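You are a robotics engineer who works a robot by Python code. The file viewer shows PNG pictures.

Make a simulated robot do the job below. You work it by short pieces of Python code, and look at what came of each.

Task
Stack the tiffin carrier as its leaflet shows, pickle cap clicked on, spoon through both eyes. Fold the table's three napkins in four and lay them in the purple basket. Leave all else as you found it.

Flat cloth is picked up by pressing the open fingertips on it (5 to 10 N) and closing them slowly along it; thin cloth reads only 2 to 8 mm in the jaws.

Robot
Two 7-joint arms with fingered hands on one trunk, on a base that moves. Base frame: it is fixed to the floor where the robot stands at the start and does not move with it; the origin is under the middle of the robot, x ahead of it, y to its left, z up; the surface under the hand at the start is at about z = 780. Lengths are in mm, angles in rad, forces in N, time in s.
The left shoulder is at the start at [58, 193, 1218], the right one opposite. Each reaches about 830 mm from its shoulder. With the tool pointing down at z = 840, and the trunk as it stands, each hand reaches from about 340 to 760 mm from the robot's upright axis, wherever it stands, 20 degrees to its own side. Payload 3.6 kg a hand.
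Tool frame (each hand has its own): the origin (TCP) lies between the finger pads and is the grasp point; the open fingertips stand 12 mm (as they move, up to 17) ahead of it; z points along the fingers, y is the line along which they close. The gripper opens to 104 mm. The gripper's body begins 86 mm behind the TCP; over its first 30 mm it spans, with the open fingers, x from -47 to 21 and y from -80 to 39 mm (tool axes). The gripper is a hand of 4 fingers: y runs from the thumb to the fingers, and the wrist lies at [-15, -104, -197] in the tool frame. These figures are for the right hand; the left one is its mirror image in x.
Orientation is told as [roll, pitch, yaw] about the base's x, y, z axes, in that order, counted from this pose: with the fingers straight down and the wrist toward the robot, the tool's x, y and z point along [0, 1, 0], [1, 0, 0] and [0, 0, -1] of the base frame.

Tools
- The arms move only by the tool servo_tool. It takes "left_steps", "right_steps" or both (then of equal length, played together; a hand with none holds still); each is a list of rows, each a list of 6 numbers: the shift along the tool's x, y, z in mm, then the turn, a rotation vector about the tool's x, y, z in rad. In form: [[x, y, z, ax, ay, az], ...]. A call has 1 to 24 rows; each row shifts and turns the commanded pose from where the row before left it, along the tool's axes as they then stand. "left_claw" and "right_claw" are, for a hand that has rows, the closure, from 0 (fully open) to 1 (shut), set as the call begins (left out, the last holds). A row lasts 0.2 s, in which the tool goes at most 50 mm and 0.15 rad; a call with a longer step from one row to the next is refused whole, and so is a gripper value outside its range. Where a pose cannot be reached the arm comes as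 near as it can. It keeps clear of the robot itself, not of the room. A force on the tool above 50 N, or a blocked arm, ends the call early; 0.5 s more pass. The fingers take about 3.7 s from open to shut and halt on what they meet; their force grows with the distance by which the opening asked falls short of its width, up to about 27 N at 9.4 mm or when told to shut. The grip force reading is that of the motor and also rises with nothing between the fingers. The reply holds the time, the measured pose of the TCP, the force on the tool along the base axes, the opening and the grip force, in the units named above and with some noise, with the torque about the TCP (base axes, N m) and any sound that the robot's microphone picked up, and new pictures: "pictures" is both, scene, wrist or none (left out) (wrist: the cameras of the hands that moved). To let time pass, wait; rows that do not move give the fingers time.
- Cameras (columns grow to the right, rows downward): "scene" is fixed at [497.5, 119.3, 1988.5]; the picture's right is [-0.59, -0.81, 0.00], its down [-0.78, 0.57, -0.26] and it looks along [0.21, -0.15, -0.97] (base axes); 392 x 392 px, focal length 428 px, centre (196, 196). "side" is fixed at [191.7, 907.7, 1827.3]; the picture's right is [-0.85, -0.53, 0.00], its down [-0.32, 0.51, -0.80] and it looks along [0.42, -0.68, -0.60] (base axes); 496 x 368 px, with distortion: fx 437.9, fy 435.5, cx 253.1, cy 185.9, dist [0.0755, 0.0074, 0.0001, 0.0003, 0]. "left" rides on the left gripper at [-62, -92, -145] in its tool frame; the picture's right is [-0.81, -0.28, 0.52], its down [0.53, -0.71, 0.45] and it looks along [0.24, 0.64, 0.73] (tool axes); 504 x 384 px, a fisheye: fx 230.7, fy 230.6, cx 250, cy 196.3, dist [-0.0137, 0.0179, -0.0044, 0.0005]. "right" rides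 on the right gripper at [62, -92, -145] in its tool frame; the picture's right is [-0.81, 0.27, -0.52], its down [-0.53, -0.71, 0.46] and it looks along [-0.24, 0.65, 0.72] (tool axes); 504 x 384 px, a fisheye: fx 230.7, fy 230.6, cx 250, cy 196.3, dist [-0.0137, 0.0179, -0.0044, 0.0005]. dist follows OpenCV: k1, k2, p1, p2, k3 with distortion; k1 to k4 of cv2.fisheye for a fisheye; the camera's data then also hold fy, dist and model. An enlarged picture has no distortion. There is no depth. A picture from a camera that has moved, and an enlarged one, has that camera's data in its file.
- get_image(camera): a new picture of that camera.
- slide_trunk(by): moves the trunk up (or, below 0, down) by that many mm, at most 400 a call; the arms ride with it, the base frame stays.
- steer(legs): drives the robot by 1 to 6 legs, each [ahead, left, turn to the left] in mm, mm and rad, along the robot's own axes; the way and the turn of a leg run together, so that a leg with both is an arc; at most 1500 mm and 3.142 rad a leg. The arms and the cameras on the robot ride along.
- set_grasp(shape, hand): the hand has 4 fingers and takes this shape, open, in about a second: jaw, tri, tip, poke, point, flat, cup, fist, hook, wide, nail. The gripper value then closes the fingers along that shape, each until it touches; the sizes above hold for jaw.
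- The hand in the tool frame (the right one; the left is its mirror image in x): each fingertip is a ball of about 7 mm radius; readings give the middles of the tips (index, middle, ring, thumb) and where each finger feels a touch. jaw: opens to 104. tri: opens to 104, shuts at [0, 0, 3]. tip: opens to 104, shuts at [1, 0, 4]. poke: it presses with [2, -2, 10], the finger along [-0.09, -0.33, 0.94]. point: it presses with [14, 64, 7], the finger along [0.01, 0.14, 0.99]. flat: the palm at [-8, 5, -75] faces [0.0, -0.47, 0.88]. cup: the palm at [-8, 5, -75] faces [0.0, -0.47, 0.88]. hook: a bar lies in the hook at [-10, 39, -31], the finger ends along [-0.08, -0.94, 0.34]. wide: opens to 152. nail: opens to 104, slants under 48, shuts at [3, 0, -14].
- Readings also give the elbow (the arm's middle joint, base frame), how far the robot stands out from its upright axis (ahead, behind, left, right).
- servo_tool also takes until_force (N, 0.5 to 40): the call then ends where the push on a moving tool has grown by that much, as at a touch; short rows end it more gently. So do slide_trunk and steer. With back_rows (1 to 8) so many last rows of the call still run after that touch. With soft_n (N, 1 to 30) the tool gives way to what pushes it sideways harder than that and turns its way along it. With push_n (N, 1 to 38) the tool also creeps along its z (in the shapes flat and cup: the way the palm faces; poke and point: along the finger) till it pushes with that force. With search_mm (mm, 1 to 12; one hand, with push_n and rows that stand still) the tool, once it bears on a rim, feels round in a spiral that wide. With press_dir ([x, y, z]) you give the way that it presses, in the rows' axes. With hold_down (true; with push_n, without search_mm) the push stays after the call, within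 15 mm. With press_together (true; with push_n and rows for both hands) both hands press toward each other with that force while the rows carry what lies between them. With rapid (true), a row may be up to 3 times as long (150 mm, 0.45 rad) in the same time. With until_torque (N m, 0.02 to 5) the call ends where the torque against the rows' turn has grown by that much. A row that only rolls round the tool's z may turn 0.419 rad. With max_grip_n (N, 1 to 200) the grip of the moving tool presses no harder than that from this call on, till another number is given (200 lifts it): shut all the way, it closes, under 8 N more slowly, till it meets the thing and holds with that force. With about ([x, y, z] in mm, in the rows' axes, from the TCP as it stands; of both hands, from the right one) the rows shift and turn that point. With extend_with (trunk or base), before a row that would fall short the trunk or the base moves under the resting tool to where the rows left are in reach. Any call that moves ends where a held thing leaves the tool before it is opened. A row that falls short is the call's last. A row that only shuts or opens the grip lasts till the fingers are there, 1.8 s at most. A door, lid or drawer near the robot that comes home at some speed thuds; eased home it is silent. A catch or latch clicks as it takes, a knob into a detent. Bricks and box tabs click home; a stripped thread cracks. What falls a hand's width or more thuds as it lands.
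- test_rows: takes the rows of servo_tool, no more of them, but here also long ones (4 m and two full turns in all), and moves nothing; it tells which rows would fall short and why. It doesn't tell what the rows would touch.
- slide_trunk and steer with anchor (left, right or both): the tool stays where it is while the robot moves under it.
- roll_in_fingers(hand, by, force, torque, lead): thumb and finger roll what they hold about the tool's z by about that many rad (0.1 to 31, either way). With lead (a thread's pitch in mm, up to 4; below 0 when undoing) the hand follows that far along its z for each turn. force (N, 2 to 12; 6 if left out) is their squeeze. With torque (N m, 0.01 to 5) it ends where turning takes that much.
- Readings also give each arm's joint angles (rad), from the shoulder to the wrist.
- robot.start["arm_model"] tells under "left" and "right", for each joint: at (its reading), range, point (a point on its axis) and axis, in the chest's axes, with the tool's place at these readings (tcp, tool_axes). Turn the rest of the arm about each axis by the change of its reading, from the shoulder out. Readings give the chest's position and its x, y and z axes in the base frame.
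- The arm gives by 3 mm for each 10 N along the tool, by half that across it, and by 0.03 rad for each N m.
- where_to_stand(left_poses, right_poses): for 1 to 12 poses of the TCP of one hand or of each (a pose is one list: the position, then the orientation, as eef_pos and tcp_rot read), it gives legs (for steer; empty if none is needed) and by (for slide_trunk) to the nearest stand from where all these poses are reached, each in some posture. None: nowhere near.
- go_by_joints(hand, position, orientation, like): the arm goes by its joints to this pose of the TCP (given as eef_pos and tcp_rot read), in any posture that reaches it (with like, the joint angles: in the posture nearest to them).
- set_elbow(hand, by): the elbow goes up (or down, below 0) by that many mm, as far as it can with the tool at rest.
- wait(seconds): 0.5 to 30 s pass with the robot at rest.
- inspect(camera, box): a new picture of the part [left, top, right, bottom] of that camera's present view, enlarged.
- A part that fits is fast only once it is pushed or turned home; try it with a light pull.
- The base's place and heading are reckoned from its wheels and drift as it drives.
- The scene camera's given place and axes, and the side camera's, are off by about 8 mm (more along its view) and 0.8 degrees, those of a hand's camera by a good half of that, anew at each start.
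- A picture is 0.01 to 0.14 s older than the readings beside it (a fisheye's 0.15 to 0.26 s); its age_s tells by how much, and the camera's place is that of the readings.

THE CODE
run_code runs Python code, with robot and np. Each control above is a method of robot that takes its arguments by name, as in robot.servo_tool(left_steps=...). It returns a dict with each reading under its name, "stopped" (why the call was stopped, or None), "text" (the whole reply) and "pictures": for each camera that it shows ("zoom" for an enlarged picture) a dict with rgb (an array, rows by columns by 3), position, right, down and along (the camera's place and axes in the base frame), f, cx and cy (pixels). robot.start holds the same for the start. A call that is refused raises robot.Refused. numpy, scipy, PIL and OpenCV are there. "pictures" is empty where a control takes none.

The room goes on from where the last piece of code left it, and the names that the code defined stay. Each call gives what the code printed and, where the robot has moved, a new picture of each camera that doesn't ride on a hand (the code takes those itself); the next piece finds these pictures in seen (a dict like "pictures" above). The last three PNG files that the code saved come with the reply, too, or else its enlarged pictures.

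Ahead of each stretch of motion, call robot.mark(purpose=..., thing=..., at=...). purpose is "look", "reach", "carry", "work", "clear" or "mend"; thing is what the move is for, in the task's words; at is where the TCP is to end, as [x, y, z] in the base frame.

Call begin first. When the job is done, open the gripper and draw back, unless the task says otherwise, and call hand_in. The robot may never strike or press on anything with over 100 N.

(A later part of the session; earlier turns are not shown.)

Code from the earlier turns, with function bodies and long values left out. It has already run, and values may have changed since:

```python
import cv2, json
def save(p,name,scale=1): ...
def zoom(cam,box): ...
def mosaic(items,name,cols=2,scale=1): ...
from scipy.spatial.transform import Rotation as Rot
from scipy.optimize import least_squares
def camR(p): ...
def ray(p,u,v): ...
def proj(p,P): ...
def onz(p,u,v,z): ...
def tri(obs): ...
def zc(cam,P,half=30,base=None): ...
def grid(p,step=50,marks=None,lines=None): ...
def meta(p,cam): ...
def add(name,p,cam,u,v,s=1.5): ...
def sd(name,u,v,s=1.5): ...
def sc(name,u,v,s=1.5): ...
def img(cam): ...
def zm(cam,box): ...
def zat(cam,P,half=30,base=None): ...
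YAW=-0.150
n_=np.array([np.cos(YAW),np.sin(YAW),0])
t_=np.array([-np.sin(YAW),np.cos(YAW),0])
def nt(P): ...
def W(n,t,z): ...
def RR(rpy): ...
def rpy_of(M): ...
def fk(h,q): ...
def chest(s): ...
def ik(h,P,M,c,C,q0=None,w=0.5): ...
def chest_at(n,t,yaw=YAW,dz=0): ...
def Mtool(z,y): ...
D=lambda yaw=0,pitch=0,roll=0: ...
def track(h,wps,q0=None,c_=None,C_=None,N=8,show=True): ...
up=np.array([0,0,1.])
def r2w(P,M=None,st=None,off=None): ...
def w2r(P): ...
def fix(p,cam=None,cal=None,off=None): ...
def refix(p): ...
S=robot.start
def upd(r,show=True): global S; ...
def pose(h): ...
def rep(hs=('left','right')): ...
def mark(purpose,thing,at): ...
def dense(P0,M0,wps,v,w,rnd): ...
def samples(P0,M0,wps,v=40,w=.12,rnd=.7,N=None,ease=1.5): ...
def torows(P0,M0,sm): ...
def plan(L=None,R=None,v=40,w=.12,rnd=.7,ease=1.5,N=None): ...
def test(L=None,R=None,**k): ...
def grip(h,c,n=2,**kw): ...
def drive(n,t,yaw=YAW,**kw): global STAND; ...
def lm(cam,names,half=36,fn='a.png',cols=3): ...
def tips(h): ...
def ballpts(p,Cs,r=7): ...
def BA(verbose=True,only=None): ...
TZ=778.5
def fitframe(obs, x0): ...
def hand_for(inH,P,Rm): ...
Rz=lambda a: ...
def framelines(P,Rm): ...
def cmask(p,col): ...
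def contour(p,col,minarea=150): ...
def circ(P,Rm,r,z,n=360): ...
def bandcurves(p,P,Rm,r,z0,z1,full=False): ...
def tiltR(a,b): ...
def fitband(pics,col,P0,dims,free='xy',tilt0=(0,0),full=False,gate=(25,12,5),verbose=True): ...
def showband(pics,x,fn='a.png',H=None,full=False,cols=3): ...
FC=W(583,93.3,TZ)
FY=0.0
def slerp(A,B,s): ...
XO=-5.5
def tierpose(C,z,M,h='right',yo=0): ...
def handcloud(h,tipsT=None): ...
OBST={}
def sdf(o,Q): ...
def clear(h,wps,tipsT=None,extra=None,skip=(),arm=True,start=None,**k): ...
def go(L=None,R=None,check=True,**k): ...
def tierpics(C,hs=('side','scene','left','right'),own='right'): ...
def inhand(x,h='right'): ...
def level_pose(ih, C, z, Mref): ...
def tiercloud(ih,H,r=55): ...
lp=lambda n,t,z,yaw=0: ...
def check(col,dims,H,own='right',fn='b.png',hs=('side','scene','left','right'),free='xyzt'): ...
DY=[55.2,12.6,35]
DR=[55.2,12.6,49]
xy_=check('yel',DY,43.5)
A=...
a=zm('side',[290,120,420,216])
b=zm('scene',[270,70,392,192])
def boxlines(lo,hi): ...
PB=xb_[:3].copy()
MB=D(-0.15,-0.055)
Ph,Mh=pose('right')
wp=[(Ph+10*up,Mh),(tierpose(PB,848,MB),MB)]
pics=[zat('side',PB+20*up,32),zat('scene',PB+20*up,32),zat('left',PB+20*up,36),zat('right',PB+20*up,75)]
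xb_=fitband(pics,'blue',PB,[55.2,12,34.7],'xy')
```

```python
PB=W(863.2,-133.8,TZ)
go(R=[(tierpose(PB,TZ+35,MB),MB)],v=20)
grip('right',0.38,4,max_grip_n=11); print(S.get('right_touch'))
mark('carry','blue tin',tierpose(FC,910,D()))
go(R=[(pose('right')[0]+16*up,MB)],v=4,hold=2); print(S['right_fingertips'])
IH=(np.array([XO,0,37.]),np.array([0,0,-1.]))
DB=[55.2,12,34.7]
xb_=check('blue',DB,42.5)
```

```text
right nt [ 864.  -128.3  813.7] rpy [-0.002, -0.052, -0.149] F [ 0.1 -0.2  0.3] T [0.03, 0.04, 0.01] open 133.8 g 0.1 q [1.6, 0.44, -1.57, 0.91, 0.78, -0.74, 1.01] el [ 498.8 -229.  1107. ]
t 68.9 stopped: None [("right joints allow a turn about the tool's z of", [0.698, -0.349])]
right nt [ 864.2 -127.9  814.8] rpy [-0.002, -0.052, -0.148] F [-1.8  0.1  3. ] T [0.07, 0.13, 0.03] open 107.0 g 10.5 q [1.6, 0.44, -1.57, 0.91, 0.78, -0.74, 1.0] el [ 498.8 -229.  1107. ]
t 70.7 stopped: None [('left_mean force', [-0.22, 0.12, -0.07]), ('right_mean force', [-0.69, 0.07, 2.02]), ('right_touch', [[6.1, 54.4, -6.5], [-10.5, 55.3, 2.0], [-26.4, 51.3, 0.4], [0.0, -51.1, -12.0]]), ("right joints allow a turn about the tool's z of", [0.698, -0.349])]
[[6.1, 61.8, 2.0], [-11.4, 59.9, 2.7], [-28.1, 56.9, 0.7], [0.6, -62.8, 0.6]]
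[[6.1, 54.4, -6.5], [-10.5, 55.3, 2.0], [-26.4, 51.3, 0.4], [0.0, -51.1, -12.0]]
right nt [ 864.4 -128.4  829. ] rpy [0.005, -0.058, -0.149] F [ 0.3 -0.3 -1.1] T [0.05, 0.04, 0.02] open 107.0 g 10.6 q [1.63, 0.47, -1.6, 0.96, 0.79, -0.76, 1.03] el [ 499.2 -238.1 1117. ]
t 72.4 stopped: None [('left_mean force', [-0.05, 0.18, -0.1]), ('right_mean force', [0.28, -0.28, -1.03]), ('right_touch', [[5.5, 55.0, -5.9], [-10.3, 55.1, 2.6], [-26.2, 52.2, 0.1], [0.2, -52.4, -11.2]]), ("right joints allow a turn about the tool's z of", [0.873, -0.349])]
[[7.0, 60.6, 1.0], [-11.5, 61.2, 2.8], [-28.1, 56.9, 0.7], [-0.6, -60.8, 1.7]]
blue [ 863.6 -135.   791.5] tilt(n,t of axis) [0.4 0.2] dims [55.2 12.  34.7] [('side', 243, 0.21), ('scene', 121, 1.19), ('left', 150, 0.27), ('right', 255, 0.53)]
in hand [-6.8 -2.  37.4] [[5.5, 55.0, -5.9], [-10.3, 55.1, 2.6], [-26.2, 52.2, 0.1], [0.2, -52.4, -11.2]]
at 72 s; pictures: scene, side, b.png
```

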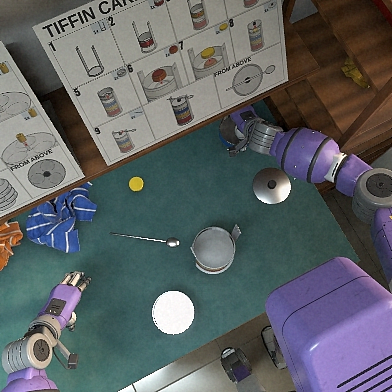

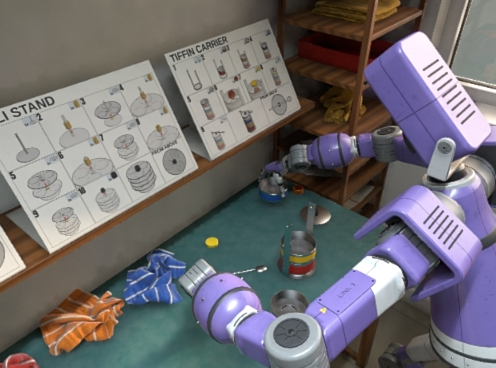

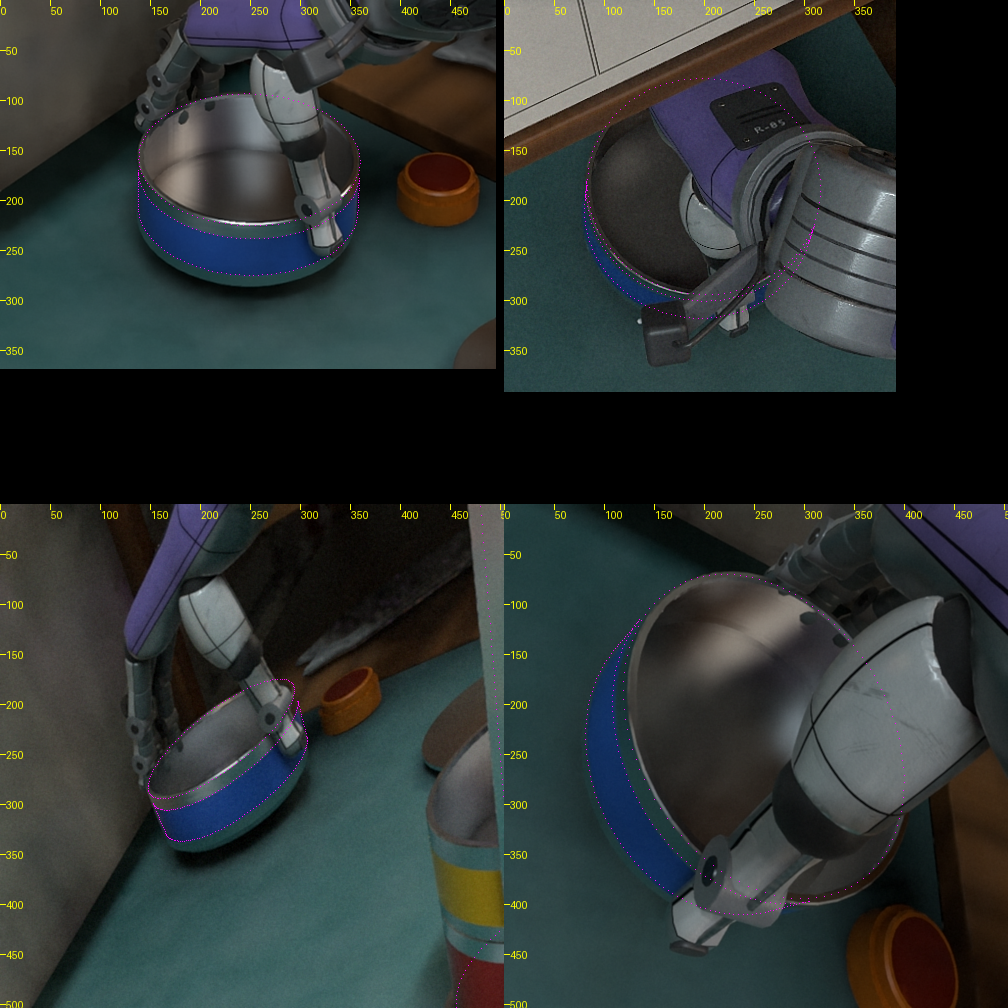

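```python
IH=inhand(xb_); del OBST['blue']
wp=[lp(820,-85,815,-.1),lp(725,0,880,0),lp(690,50,1015,0),lp(583,93.1,1022,0),lp(583,93.1,1007,0)]
clear('right',wp,extra=tiercloud(IH,43),v=28)
go(R=wp,v=28,hold=1)
xb_=check('blue',DB,42.5)
```

```text
right 20 rows; clearances {'upL': (5, 19, 46), 'upR': (5, 19, 82), 'table': (16, 0, 107), 'pot': (34, 0, 79), 'rack': (39, 0, 192)} max q4 2.23 ikerr 0.0
right nt [ 582.3  102.2 1043.5] rpy [0.009, -0.065, -0.008] F [ 0.3 -0.3 -0.9] T [0.04, 0.06, 0.02] open 106.2 g 11.1 q [2.04, 0.33, -1.57, 2.22, 0.95, -1.76, 1.84] el [ 529.2 -196.1 1236. ]
t 77.0 stopped: None [('right_touch', [[5.0, 54.7, -5.9], [-9.9, 53.9, 2.5], [-24.2, 51.7, 0.2], [0.1, -52.1, -10.5]]), ("right joints allow a turn about the tool's z of", [1.745, -4.538])]
blue [ 581.    95.3 1008.8] tilt(n,t of axis) [0.9 1.1] dims [55.2 12.  34.7] [('side', 280, 0.27), ('scene', 163, 0.44), ('left', 0, None), ('right', 252, 0.16)]
in hand [-7.2 -3.5 34.5] [[5.0, 54.7, -5.9], [-9.9, 53.9, 2.5], [-24.2, 51.7, 0.2], [0.1, -52.1, -10.5]]
at 77 s; pictures: scene, side, b.png
```

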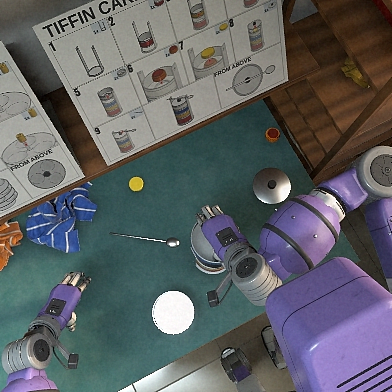

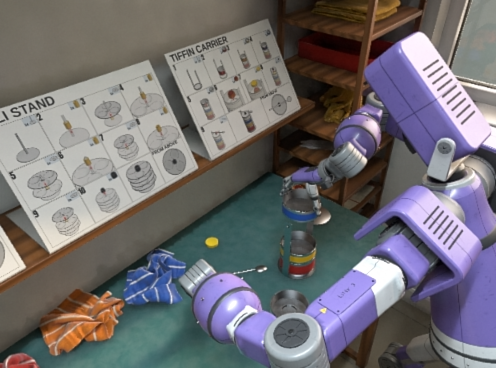

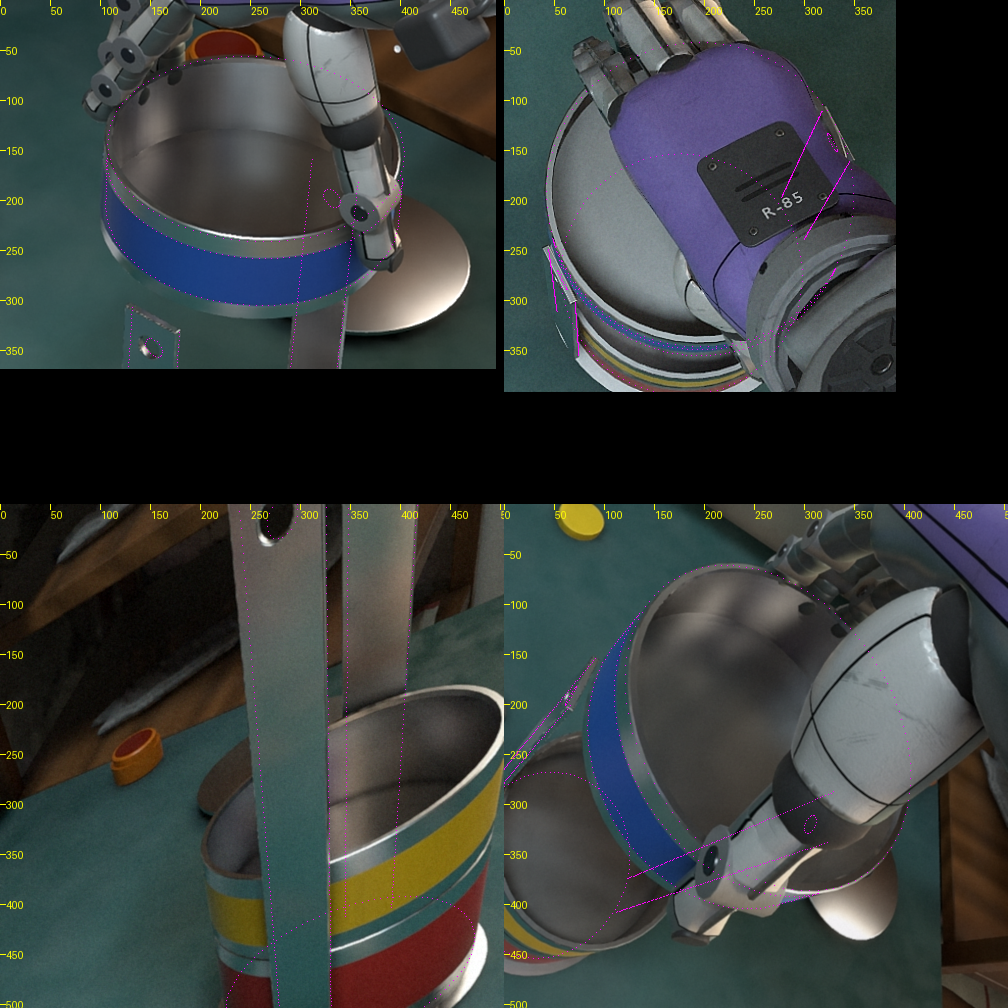

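```python
IH=inhand(xb_); IH=(IH[0]+[0,0,1],IH[1])
r=go(R=[lp(582.8,92.9,1005),lp(582.8,92.9,980)],v=5,until_force=2.5,ease=.5)
if not r['stopped']:
    r=go(R=[lp(582.8,92.9,886)],v=20,hold=1)
xb_=check('blue',DB,42.5)
pics=[zat('side',FC+100*up,36),zat('left',FC+100*up,45),zat('right',FC+100*up,85)]
a=fitband(pics,'yel',W(583,93,837),DY,'xyz',gate=(12,6,3)); b=fitband(pics,'blue',xb_[:3],DB,'xyz',gate=(12,6,3))
d=a[:3]-b[:3]; d[2]=0; print(nt(d))
```

```text
right nt [ 584.2   98.4 1015.1] rpy [0.028, -0.082, -0.001] F [ 0.  -0.2 -0.9] T [0.03, 0.02, 0.01] open 106.2 g 10.8 q [1.98, 0.35, -1.63, 2.25, 0.84, -1.73, 1.86] el [ 528.3 -203.3 1216. ]
t 78.9 stopped: None [('right_touch', [[5.0, 54.5, -5.9], [-9.0, 55.1, 3.1], [-25.4, 52.8, -0.2], [-0.8, -52.5, -11.3]]), ("right joints allow a turn about the tool's z of", [1.222, -4.538])]
right nt [583.3  99.5 921.8] rpy [0.028, -0.082, 0.001] F [ 0.2 -0.3 -1. ] T [0.04, 0.05, 0.02] open 105.5 g 10.6 q [1.83, 0.33, -1.83, 2.18, 0.58, -1.63, 1.93] el [ 525.4 -197.7 1165. ]
t 80.7 stopped: None [('right_touch', [[5.7, 54.7, -6.0], [-10.5, 54.8, 3.1], [-25.2, 52.1, 1.2], [0.4, -52.1, -11.3]]), ("right joints allow a turn about the tool's z of", [1.222, -1.396])]
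blue [581.6  95.  888.6] tilt(n,t of axis) [ 0.1 -0.8] dims [55.2 12.  34.7] [('side', 226, 0.86), ('scene', 125, 0.76), ('left', 253, 0.46), ('right', 198, 0.39)]
in hand [-5.4 -4.3 32.8] [[5.7, 54.7, -6.0], [-10.5, 54.8, 3.1], [-25.2, 52.1, 1.2], [0.4, -52.1, -11.3]]
yel [582.1  95.  838.5] tilt(n,t of axis) [0. 0.] dims [55.2 12.6 35. ] [('side', 239, 0.15), ('left', 169, 0.56), ('right', 142, 0.79)]
blue [581.5  95.1 889.5] tilt(n,t of axis) [0. 0.] dims [55.2 12.  34.7] [('side', 185, 0.74), ('left', 217, 0.45), ('right', 175, 0.46)]
[ 0.6 -0.   0. ]
at 81 s; pictures: scene, side, b.png
```

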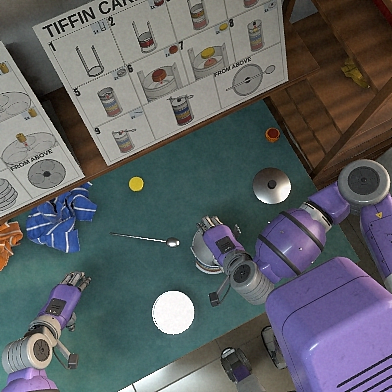

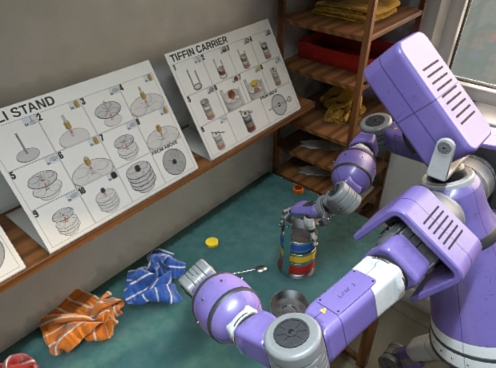

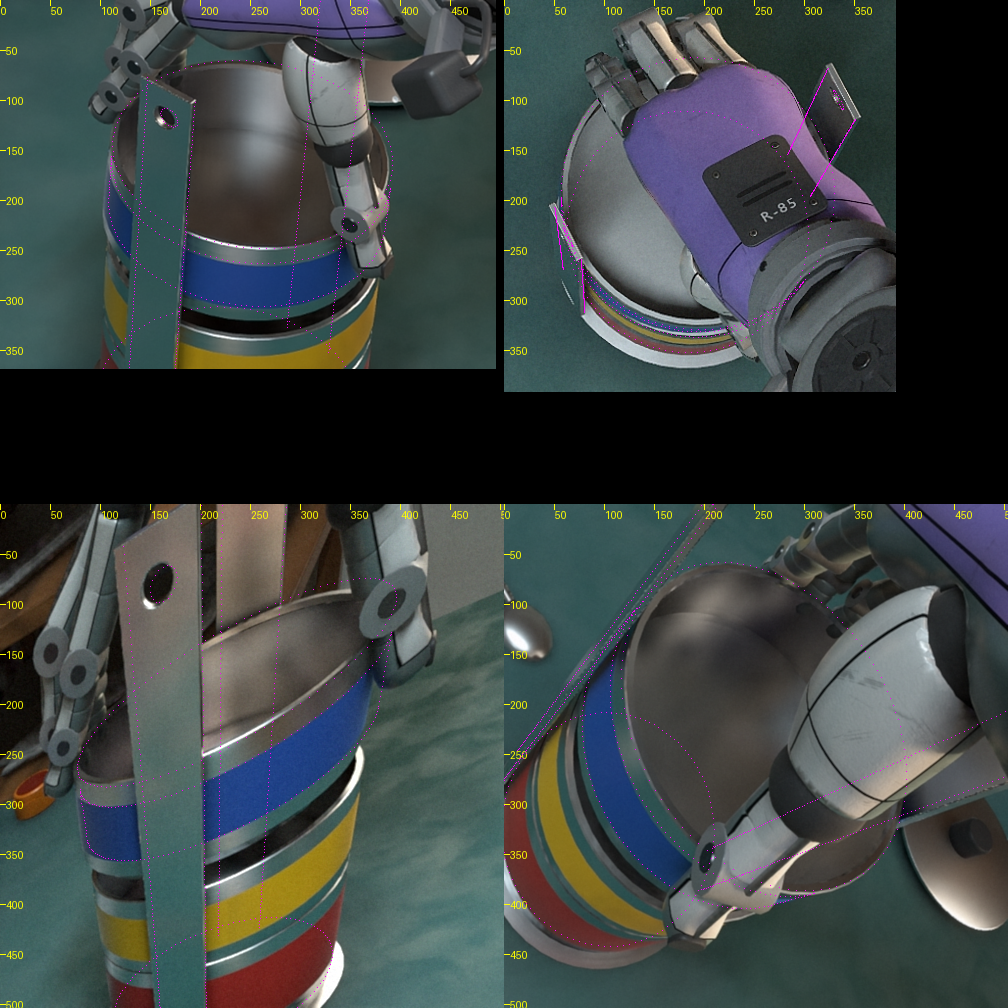

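```python
Ph,Mh=pose('right'); M2=Rot.from_rotvec(t_*0.015).as_matrix()@Mh
r=go(R=[(Ph+0.8*n_-5*up,M2),(Ph+0.8*n_-24*up,M2)],v=3,until_force=4,ease=.5)
xb_=check('blue',DB,42.5)
```

```text
right nt [584.3  99.3 912.7] rpy [0.025, -0.066, 0.001] F [ 0.  -0.2  0.7] T [0.04, 0.1, 0.02] open 105.8 g 11.7 q [1.82, 0.33, -1.83, 2.15, 0.58, -1.61, 1.92] el [ 524.5 -197.8 1159. ]
t 82.4 stopped: stopped in row 6 (right hand): the force on the tool changed by as much as was asked; the commanded pose now lies on the row's line, as far along as the tool got [('right_touch', [[6.1, 55.5, -4.9], [-10.5, 55.2, 3.0], [-25.0, 51.7, 1.1], [0.2, -51.8, -10.7]]), ("right joints allow a turn about the tool's z of", [1.222, -1.396]), ('stopped in row 6 (right hand)', "the force on the tool changed by as much as was asked; the commanded pose now lies on the row's line, as far along as the tool got")]
blue [582.4  91.9 877.6] tilt(n,t of axis) [1.7 1.8] dims [55.2 12.  34.7] [('side', 225, 0.21), ('scene', 114, 0.32), ('left', 239, 0.35), ('right', 208, 0.3)]
in hand [-8.2 -4.3 34.7] [[6.1, 55.5, -4.9], [-10.5, 55.2, 3.0], [-25.0, 51.7, 1.1], [0.2, -51.8, -10.7]]
at 82 s; pictures: scene, side, b.png
```

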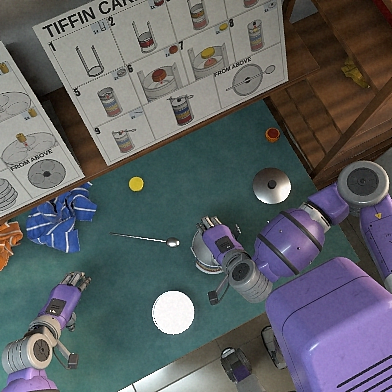

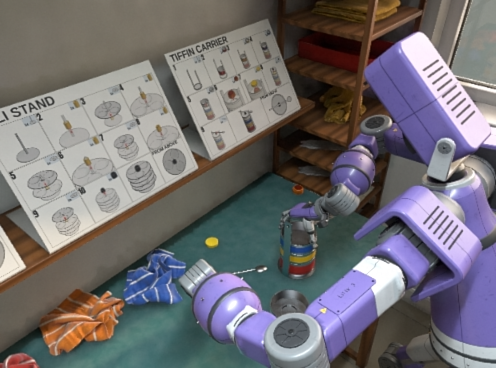

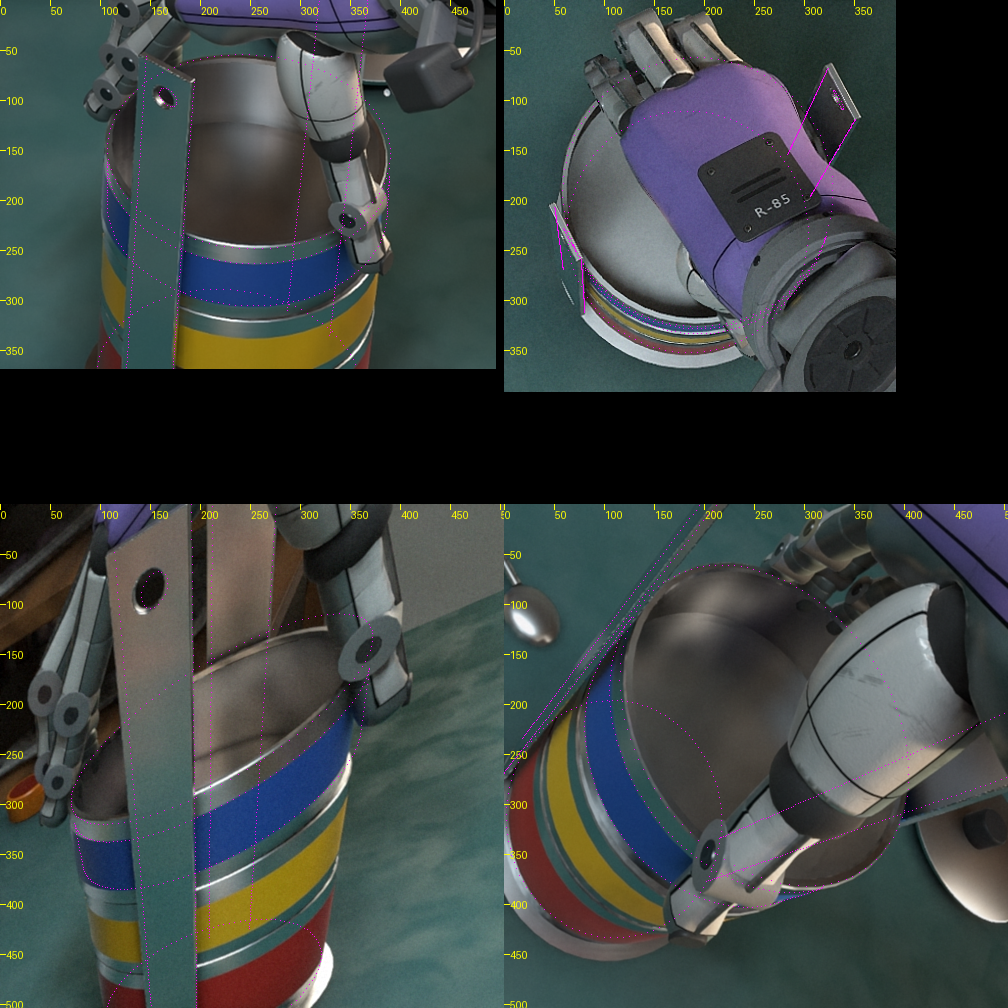

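```python
mark('clear','blue tin',W(610,-120,1000))
grip('right',0.15,1,max_grip_n=200)
OBST['stack']=('cyl',FC.copy(),55,TZ,TZ+140)
upd(robot.set_grasp(shape='wide',hand='left'),False)
Ph,Mh=pose('right'); PWH=W(486,261,TZ); MW=D(-0.1,-0.055)
A=[(Ph+40*up,Mh),(W(585,99,1040),D(0,-.08)),(W(600,-30,1040),D(.35,-.1)),(W(625,-110,985),D(.7,-.1))]
B=[(W(560,380,900),D(-.4)),(tierpose(PWH,875,MW,'left'),MW),(tierpose(PWH,848,MW,'left'),MW)]
clear('right',A); clear('left',B)
mark('reach','white tin',tierpose(PWH,TZ+35,MW,'left'))
go(L=B,R=A,lc=0.12,hold=1); print(S['left_fingertips'])
pics=[zat('side',FC+80*up,40),zat('right',FC+100*up,50)]
a=fitband(pics,'yel',W(583,93,837),DY,'xyz',gate=(12,6,3)); b=fitband(pics,'blue',xb_[:3],DB,'xyzt',gate=(12,6,3))
pw=[zat('side',PWH+20*up,36),zat('scene',PWH+20*up,36),zat('left',PWH+20*up,75),zat('right',PWH+20*up,36)]
mosaic([grid(p) for p in pics]+[grid(p,lines=[circ(PWH,np.eye(3),55,42.5,120)]) for p in pw],'b.png',3)
```

```text
right nt [584.4  99.4 912.5] rpy [0.024, -0.07, 0.001] F [ 0.  -0.2  0. ] T [0.03, 0.01, 0.02] open 128.5 g 0.0 q [1.82, 0.33, -1.83, 2.15, 0.57, -1.62, 1.92] el [ 524.5 -197.8 1159. ]
t 83.8 stopped: None [('left_mean force', [-0.18, 0.16, -0.1]), ('right_mean force', [0.05, -0.18, 0.31]), ("right joints allow a turn about the tool's z of", [1.222, -1.396])]
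[[6.1, 71.1, -4.5], [-10.8, 71.6, -3.7], [-27.1, 72.2, -7.1], [-0.6, -71.4, -4.9]]
right 11 rows; clearances {'stack': (9, 0, 24), 'upR': (14, 0, 32), 'upL': (30, 0, 33)} max q4 2.42 ikerr 0.0
left 9 rows; clearances {'white': (36, 8, 24)} max q4 2.49 ikerr 22.7
Traceback (most recent call last):
  File "code47", line 11, in <module>
    go(L=B,R=A,lc=0.12,hold=1); print(S['left_fingertips'])
    ~~^^^^^^^^^^^^^^^^^^^^^^^^
  File "code27", line 44, in go
    if 'every row is in reach' not in tx: raise RuntimeError(tx)
                                          ^^^^^^^^^^^^^^^^^^^^^^
RuntimeError: left hand would fall short: row 8, 9 (row 8: joint 4 at its end (1 is at the shoulder); short by 14.0 mm and 0.035 rad; the last pose is in reach with the trunk moved by 50.0 mm; with extend_with the robot looks for a place from which the rows are in reach)
left fingertips at the last pose, as now bent (base frame): [[599.0, 154.0, 866.0], [602.0, 171.0, 864.0], [605.0, 187.0, 865.0], [440.0, 199.0, 857.0]]
right fingertips at the last pose, as now bent (base frame): [[660.0, -161.0, 996.0], [670.0, -175.0, 995.0], [678.0, -189.0, 998.0], [542.0, -240.0, 983.0]]
at 85 s; pictures: scene, side
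```

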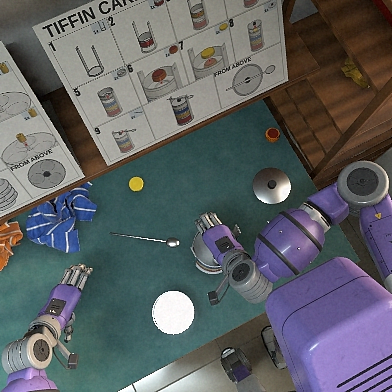

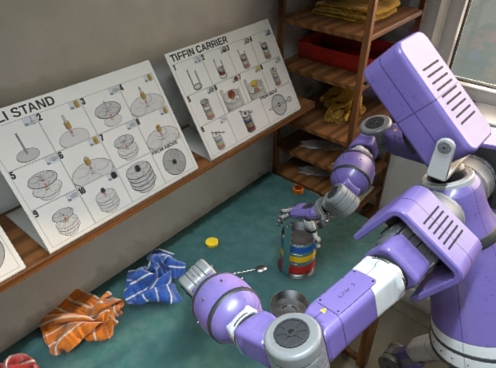

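```python
MW=D(-0.85,-0.055)
B=[(W(550,370,900),D(-.8)),(tierpose(PWH,872,MW,'left'),MW),(tierpose(PWH,848,MW,'left'),MW)]
clear('left',B)
mark('reach','white tin',tierpose(PWH,TZ+35,MW,'left'))
go(L=B,R=A,lc=0.12,hold=1); print(S['left_fingertips'])
pics=[zat('side',FC+80*up,40),zat('right',FC+100*up,50)]
a=fitband(pics,'yel',W(583,93,837),DY,'xyz',gate=(12,6,3)); b=fitband(pics,'blue',xb_[:3],DB,'xyzt',gate=(12,6,3))
pw=[zat('side',PWH+20*up,36),zat('scene',PWH+20*up,36),zat('left',PWH+20*up,75),zat('right',PWH+20*up,36)]
mosaic([grid(p) for p in pics]+[grid(p,lines=[circ(PWH,np.eye(3),55,42.5,120)]) for p in pw],'b.png',3)
```

```text
left 8 rows; clearances {'upL': (35, 6, 1), 'stack': (36, 6, 1), 'white': (36, 7, 24)} max q4 2.41 ikerr 0.0
left nt [481.4 257.  848. ] rpy [0.0, -0.052, -0.851] F [ 0.1  0.  -0.1] T [-0.02, 0.0, -0.01] open 134.0 g 0.1 q [0.68, 1.42, -0.98, 2.38, 0.72, -0.55, 0.31] el [ 263.   568.7 1153. ]
right nt [ 625.8 -110.4  984.3] rpy [0.002, -0.098, 0.702] F [ 0.3 -0.2  0.2] T [0.01, 0.06, 0.03] open 128.8 g 0.0 q [1.97, 1.26, -1.72, 2.18, 1.25, -0.72, 0.34] el [ 346.3 -410.9 1211. ]
t 87.6 stopped: None [("left joints allow a turn about the tool's z of", [0.0, -0.524]), ("right joints allow a turn about the tool's z of", [2.443, -3.316])]
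[[-5.5, 72.2, -7.1], [11.1, 73.3, -5.3], [27.7, 74.4, -9.6], [-0.4, -74.5, -6.9]]
yel [582.   92.3 836.8] tilt(n,t of axis) [0. 0.] dims [55.2 12.6 35. ] [('side', 193, 0.52), ('right', 250, 0.24)]
blue [581.3  92.5 875.8] tilt(n,t of axis) [ 0.9 -0.6] dims [55.2 12.  34.7] [('side', 206, 0.46), ('right', 296, 0.26)]
at 88 s; pictures: scene, side, b.png
```

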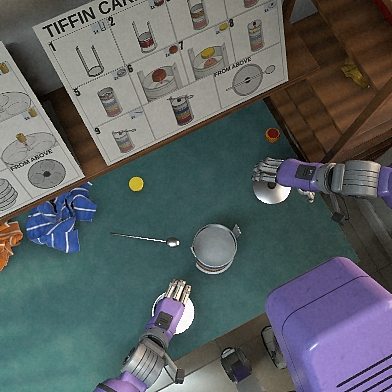

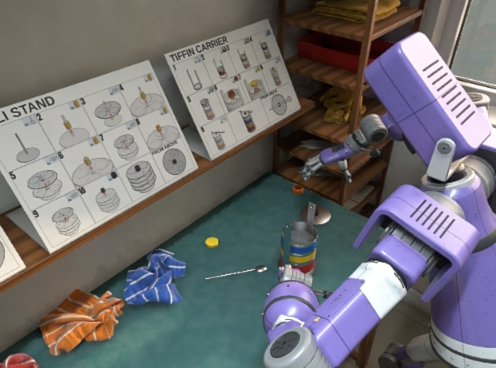

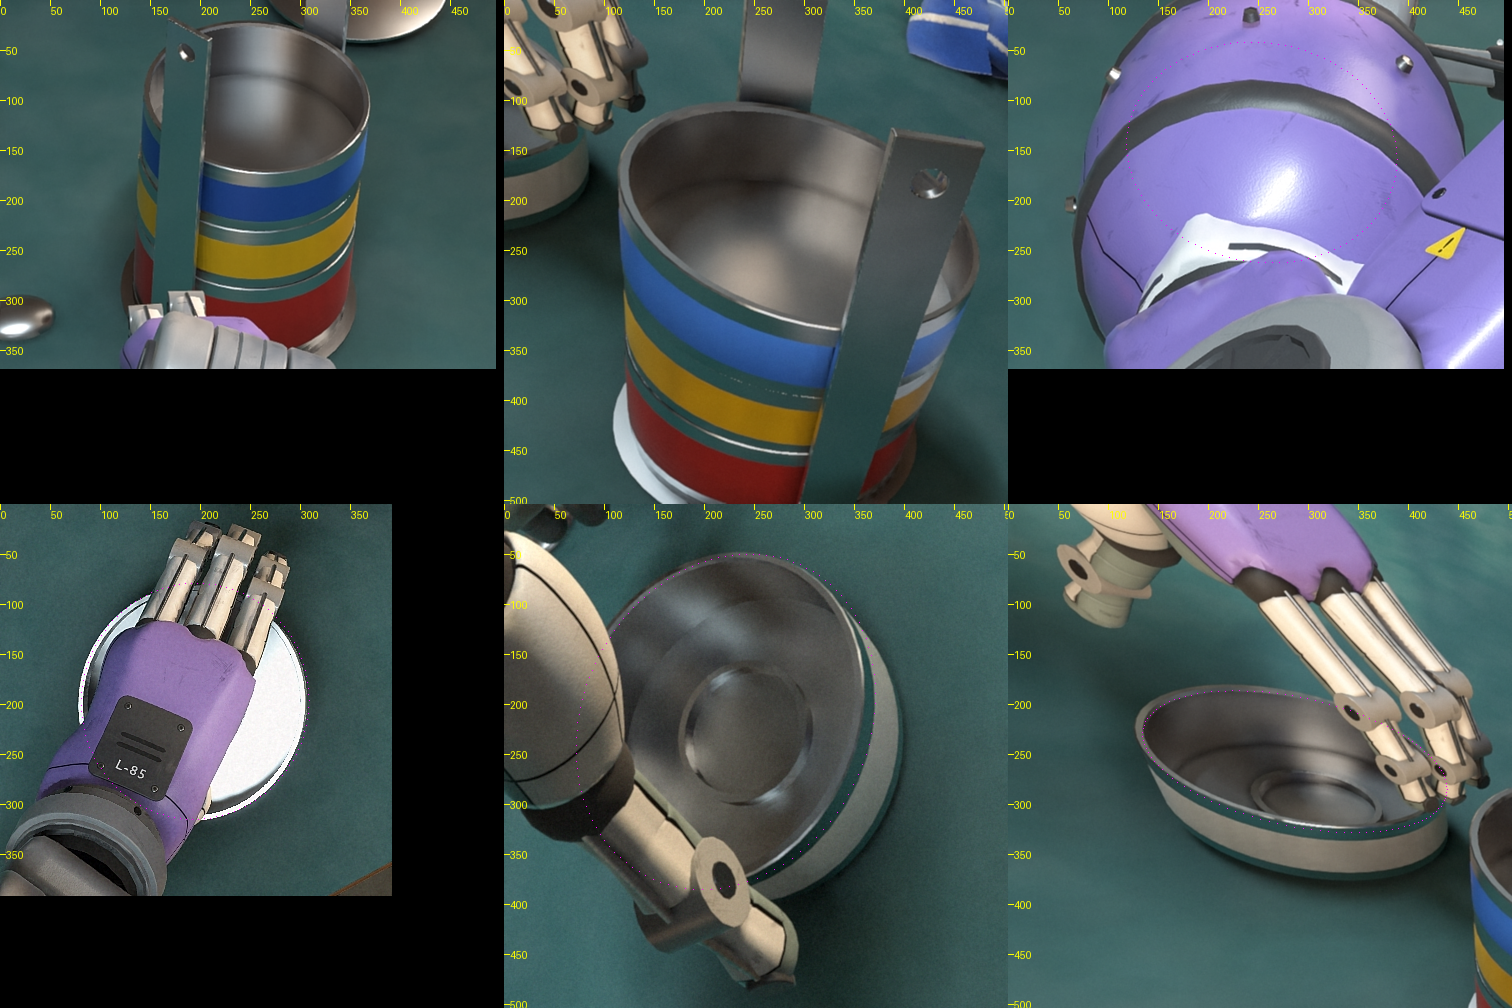

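```python
from scipy.ndimage import map_coordinates
def tealness(p):
    a=cv2.GaussianBlur(p['rgb'].astype(np.float32),(0,0),0.8); s=a.sum(2)+20; return (a[...,1]+a[...,2]-2*a[...,0])/s
def fitrim(pics,P0,r=55,free='xy',tilt0=(0,0),wins=(14,7,4),feat=tealness,thr=0.008,verbose=True):
    x=np.r_[P0,tilt0,r].astype(float); idx={'x':[0],'y':[1],'z':[2],'t':[3,4],'r':[5]}; ii=sum([idx[k] for k in free],[])
    Ts=[feat(p) for p in pics]; N=120
    for wn in wins:
        data=[]
        for p,T in zip(pics,Ts):
            q=proj(p,circ(x[:3],tiltR(x[3],x[4]),x[5],0,N)); tn=np.roll(q,-1,0)-np.roll(q,1,0); nn=np.stack([tn[:,1],-tn[:,0]],1); nn/=np.linalg.norm(nn,axis=1)[:,None]
            if ((q-q.mean(0))*nn).sum()<0: nn=-nn
            s=np.arange(-wn,wn+.01,.5); g=q[:,None,:]+nn[:,None,:]*s[None,:,None]
            v=map_coordinates(T,[g[...,1],g[...,0]],order=1,mode='nearest'); dv=np.gradient(v,axis=1)*2
            j=dv.argmax(1); ok=(dv.max(1)>thr)&(j>0)&(j<len(s)-1)&(q[:,0]>2)&(q[:,1]>2)&(q[:,0]<T.shape[1]-3)&(q[:,1]<T.shape[0]-3)
            data.append((p,ok,q+nn*s[j][:,None],nn,np.linalg.norm(p['position']-x[:3])/p['f']))
        def res(y):
            xx=x.copy(); xx[ii]=y; c_=circ(xx[:3],tiltR(xx[3],xx[4]),xx[5],0,N)
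            return np.concatenate([(((proj(p,c_)-e)*nn).sum(1)*k)[ok] for p,ok,e,nn,k in data])
        s_=least_squares(res,x[ii],x_scale=np.array([1,1,1,.02,.02,1])[ii],loss='cauchy',f_scale=.5); x[ii]=s_.x
    if verbose: print('rim',nt(x[:3]),'tilt',np.degrees(nt(tiltR(x[3],x[4])[:,2])[:2]),'r',round(x[5],1),[(d[0]['cam'],int(d[1].sum())) for d in data],'med',round(float(np.median(np.abs(s_.fun))),2))
    return x
xw=fitrim(pw[1:],PWH+43*up,free='xyzr')
for p in pw[1:]: fitrim([p],xw[:3],xw[5],free='xy')
PWH=xw[:3].copy(); PWH[2]=TZ
```

```text
rim [487.  261.8 824.9] tilt [0. 0.] r 54.9 [('scene', 86), ('left', 81), ('right', 66)] med 0.42
rim [486.4 262.2 824.9] tilt [0. 0.] r 54.9 [('scene', 90)] med 0.28
rim [487.4 262.  824.9] tilt [0. 0.] r 54.9 [('left', 86)] med 0.14
rim [484.2 260.1 824.9] tilt [0. 0.] r 54.9 [('right', 99)] med 0.48
at 88 s; pictures: none, as the robot has not moved
```

```python
go(L=[(tierpose(PWH,816,MW,'left'),MW)],v=20)
grip('left',0.38,4,max_grip_n=11); print(S.get('left_touch'))
mark('carry','white tin',tierpose(FC,950,D(),'left'))
go(L=[(pose('left')[0]+16*up,MW)],v=4,hold=2); print(S['left_fingertips'])
Ph,Mh=pose('left'); C_=np.array([PWH[0],PWH[1],824.5+14])
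pw=[zat('scene',C_,36),zat('left',C_,85),zat('right',C_,36)]
xw=fitrim(pw,C_,free='xyzt')
mosaic([grid(p,lines=[circ(xw[:3],tiltR(*xw[3:5]),55,0,120)]) for p in pw],'b.png',3)
print(inhand(xw,'left'))
```

```text
left nt [483.6 259.  816.1] rpy [0.0, -0.052, -0.851] F [-0.   0.2 -0.1] T [-0.05, -0.01, -0.01] open 134.0 g 0.1 q [0.64, 1.36, -1.0, 2.29, 0.67, -0.5, 0.28] el [ 264.9  562.9 1133. ]
t 88.7 stopped: None [("left joints allow a turn about the tool's z of", [0.0, -2.269])]
left nt [482.7 259.4 817.2] rpy [0.0, -0.051, -0.851] F [-1.3  1.6  3.3] T [0.03, 0.02, -0.06] open 99.5 g 10.9 q [0.65, 1.36, -1.0, 2.3, 0.67, -0.51, 0.28] el [ 264.7  563.9 1134. ]
t 90.5 stopped: None [('left_mean force', [-0.4, 0.83, 1.84]), ('left_touch', [[-5.1, 54.3, -4.5], [11.0, 53.4, 2.9], [26.1, 49.6, 0.7], [-1.5, -53.8, -11.1]]), ('right_mean force', [0.24, -0.2, 0.24]), ("left joints allow a turn about the tool's z of", [0.0, -2.269])]
[[-6.1, 61.8, 2.1], [10.6, 60.1, 3.1], [28.2, 55.3, 0.9], [-0.4, -61.5, -0.2]]
[[-5.1, 54.3, -4.5], [11.0, 53.4, 2.9], [26.1, 49.6, 0.7], [-1.5, -53.8, -11.1]]
left nt [483.1 258.4 832. ] rpy [0.002, -0.058, -0.851] F [-0.1  0.2 -1.4] T [-0.06, -0.02, 0.0] open 106.5 g 11.2 q [0.65, 1.39, -0.99, 2.34, 0.68, -0.52, 0.3] el [ 263.3  566.7 1143. ]
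t 92.2 stopped: None [('left_mean force', [-0.03, 0.2, -1.35]), ('left_touch', [[-4.9, 53.8, -4.3], [11.0, 53.6, 2.8], [26.4, 50.3, 0.9], [-1.0, -53.7, -10.0]]), ('right_mean force', [0.22, -0.26, 0.2]), ("left joints allow a turn about the tool's z of", [0.0, -2.094])]
[[-6.1, 61.8, 2.1], [10.6, 60.1, 3.1], [28.4, 56.3, -0.2], [0.1, -61.9, 1.0]]
rim [486.  262.4 838.7] tilt [-0.7 -0.2] r 55.0 [('scene', 90), ('left', 92), ('right', 75)] med 0.45
(array([ 4.9, -0.7, -6.8]), array([-0. ,  0.1, -1. ]))
at 92 s; pictures: scene, side, b.png
```

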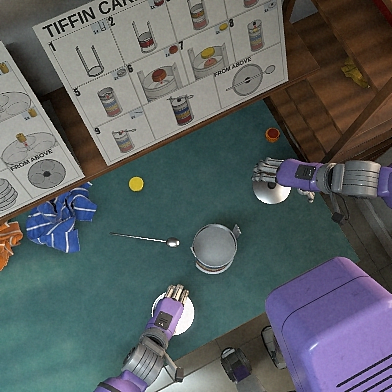

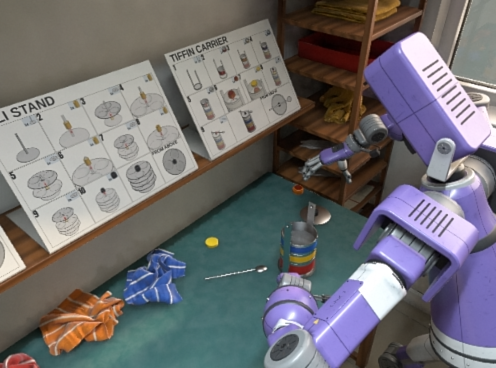

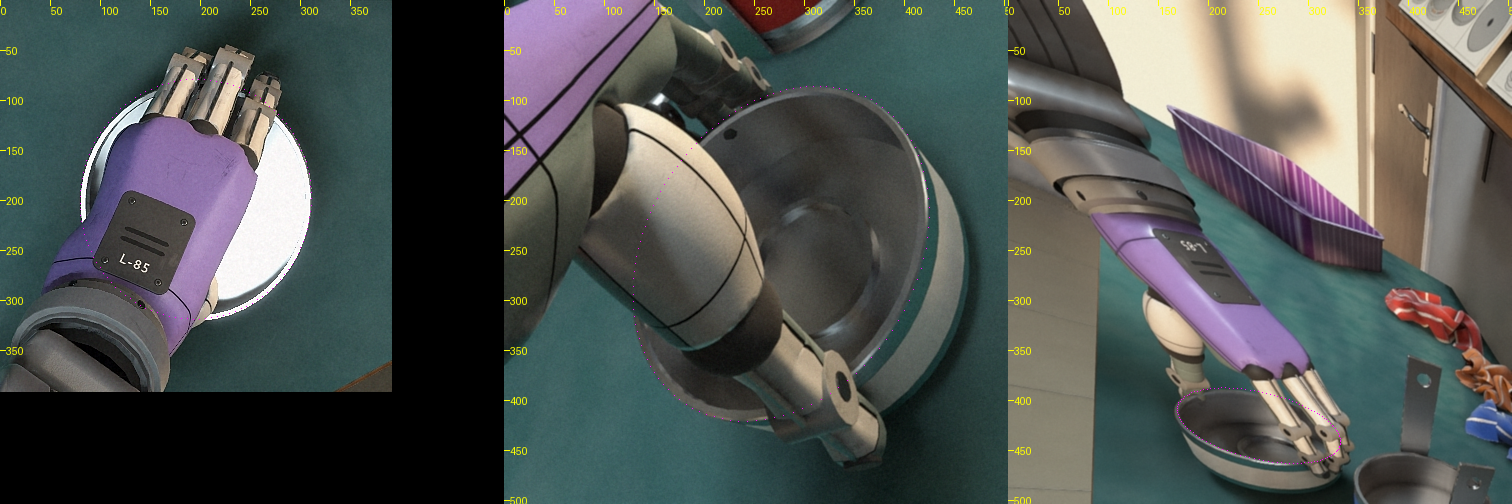

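```python
ihr=inhand(xw,'left'); IH=(ihr[0]-45*ihr[1],ihr[1]); del OBST['white']
wp=[lp(555,285,860,-.75),lp(600,260,1015,-.5),lp(582.8,92.9,1022,-.15),lp(582.8,92.9,1007,-.15)]
clear('left',wp,extra=tiercloud(IH,45),v=28)
go(L=wp,v=28,hold=1)
def checkw(fn='b.png'):
    Ph,Mh=pose('left'); C_=Ph+Mh@(IH[0]+45*IH[1]); a=Mh@IH[1]
    pw=[zat('scene',C_,36),zat('left',C_,85),zat('right',C_-20*up,60),zat('side',C_-20*up,36)]
    x=fitrim(pw[:3],C_,free='xyzt',tilt0=(-a[1],a[0]),wins=(10,6,4))
    mosaic([grid(p,lines=[circ(x[:3],tiltR(*x[3:5]),55,0,120),circ(x[:3],tiltR(*x[3:5]),55,-39,120)]+framelines(FC,Rz(YAW+FY))) for p in pw],fn,2)
    print(inhand(x,'left'),S.get('left_touch')); return x
xw=checkw()
```

```text
left 18 rows; clearances {'upL': (5, 17, 48), 'upR': (5, 17, 84), 'table': (21, 0, 77)} max q4 2.42 ikerr 0.0
left nt [ 584.1   89.  1046.2] rpy [-0.01, -0.054, -0.149] F [-0.1  0.1 -1.1] T [-0.03, -0.01, -0.01] open 105.5 g 11.4 q [1.7, 0.54, -1.22, 2.35, 0.81, -1.83, 1.41] el [ 502.1  398.5 1149. ]
t 96.4 stopped: None [('left_touch', [[-4.6, 54.1, -2.3], [11.2, 53.7, 2.7], [24.9, 50.7, 1.7], [0.0, -54.3, -9.4]]), ("left joints allow a turn about the tool's z of", [4.363, -2.094])]
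rim [ 584.2   95.3 1050.9] tilt [ 0.6 -1.3] r 55.0 [('scene', 82), ('left', 70), ('right', 61)] med 0.25
(array([ 6.2, -0.6, -4.8]), array([-0. ,  0.1, -1. ])) [[-4.6, 54.1, -2.3], [11.2, 53.7, 2.7], [24.9, 50.7, 1.7], [0.0, -54.3, -9.4]]
at 96 s; pictures: scene, side, b.png
```

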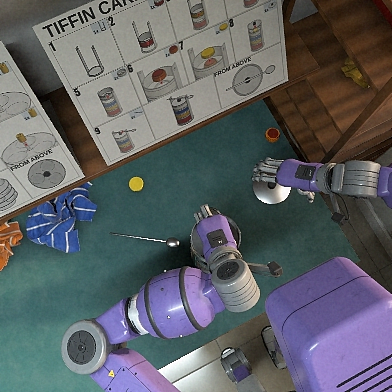

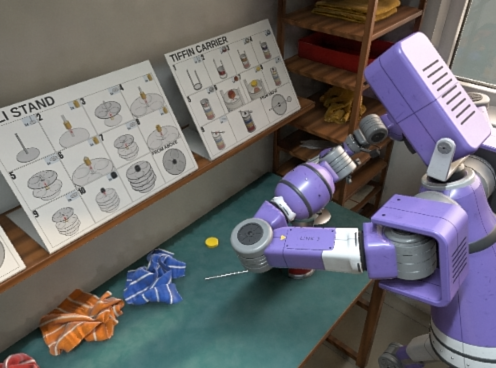

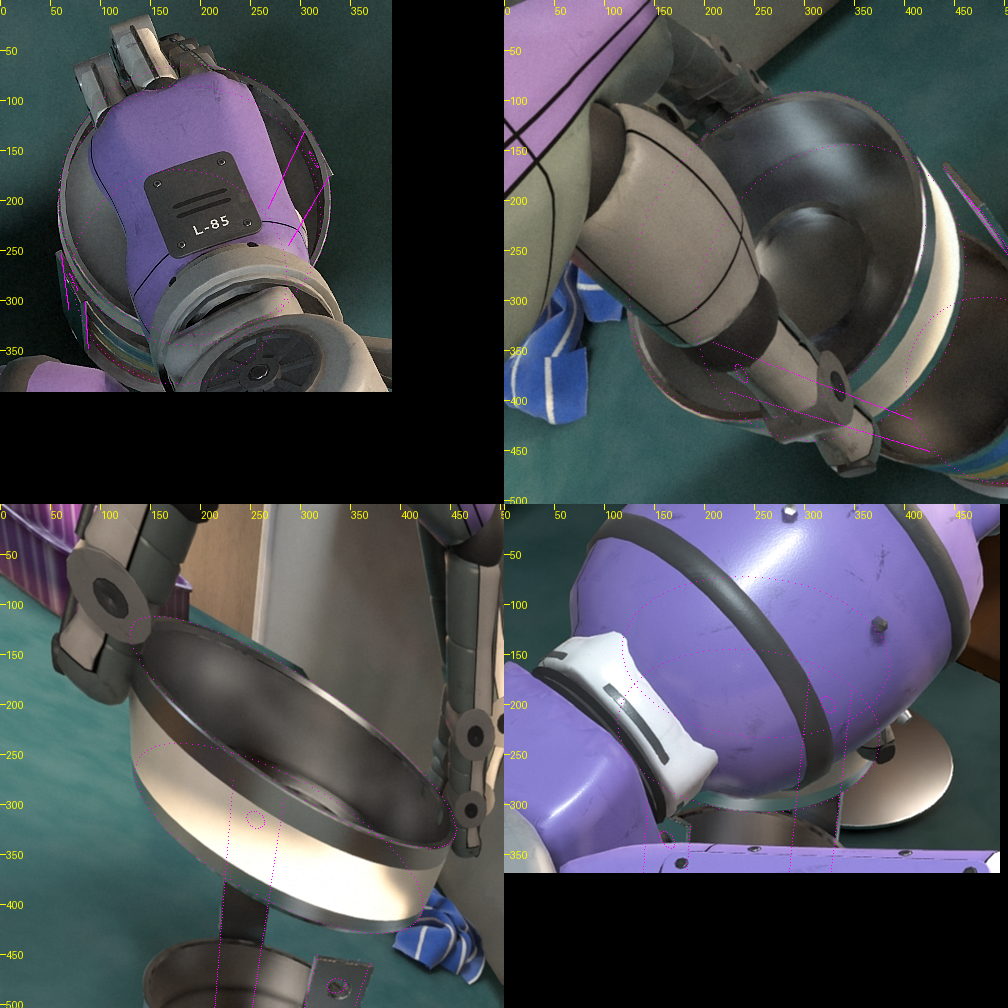

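```python
ihr=inhand(xw,'left'); IH=(ihr[0]-45*ihr[1],ihr[1])
r=go(L=[lp(582.8,93.0,1005,-.15),lp(582.8,93.0,982,-.15)],v=5,until_force=2.5,ease=.5)
if not r['stopped']:
    r=go(L=[lp(582.8,93.0,924,-.15)],v=18,hold=1)
xw=checkw()
pics=[zat('right',FC+110*up,50)]
b=fitband(pics,'blue',W(582,92.5,876),DB,'xy',gate=(12,6,3))
```

```text
left nt [ 582.9   85.8 1022.8] rpy [-0.033, -0.072, -0.15] F [ 0.4 -1.5 -0.5] T [-0.05, -0.03, -0.02] open 96.5 g 8.2 q [1.64, 0.55, -1.26, 2.37, 0.72, -1.78, 1.42] el [ 495.4  402.6 1132. ]
t 98.1 stopped: None [('left_touch', [None, [11.7, 56.4, 6.3], [26.6, 52.8, -0.7], [-2.0, -51.9, -3.9]]), ("left joints allow a turn about the tool's z of", [4.363, -1.396])]
left nt [ 582.7   87.  1017.4] rpy [-0.033, -0.07, -0.148] F [-0.   0.2 -0.1] T [-0.04, -0.02, -0.02] open 97.0 g 0.1 q [1.63, 0.56, -1.27, 2.37, 0.7, -1.78, 1.42] el [ 493.1  404.2 1129. ]
t 98.8 stopped: stopped in row 1 (left hand): the held thing left the tool; the commanded pose is now the measured one [("left joints allow a turn about the tool's z of", [4.363, -1.396]), ('stopped in row 1 (left hand)', 'the held thing left the tool; the commanded pose is now the measured one')]
rim [ 585.1   93.4 1020.8] tilt [-0.1 -4.2] r 55.0 [('scene', 52), ('left', 35), ('right', 32)] med 0.67
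(array([ 6.6,  1.6, -3.6]), array([-0.1,  0.1, -1. ])) None
blue [585.7  91.7 876. ] tilt(n,t of axis) [0. 0.] dims [55.2 12.  34.7] [('right', 275, 0.18)]
at 99 s; pictures: scene, side, b.png
```

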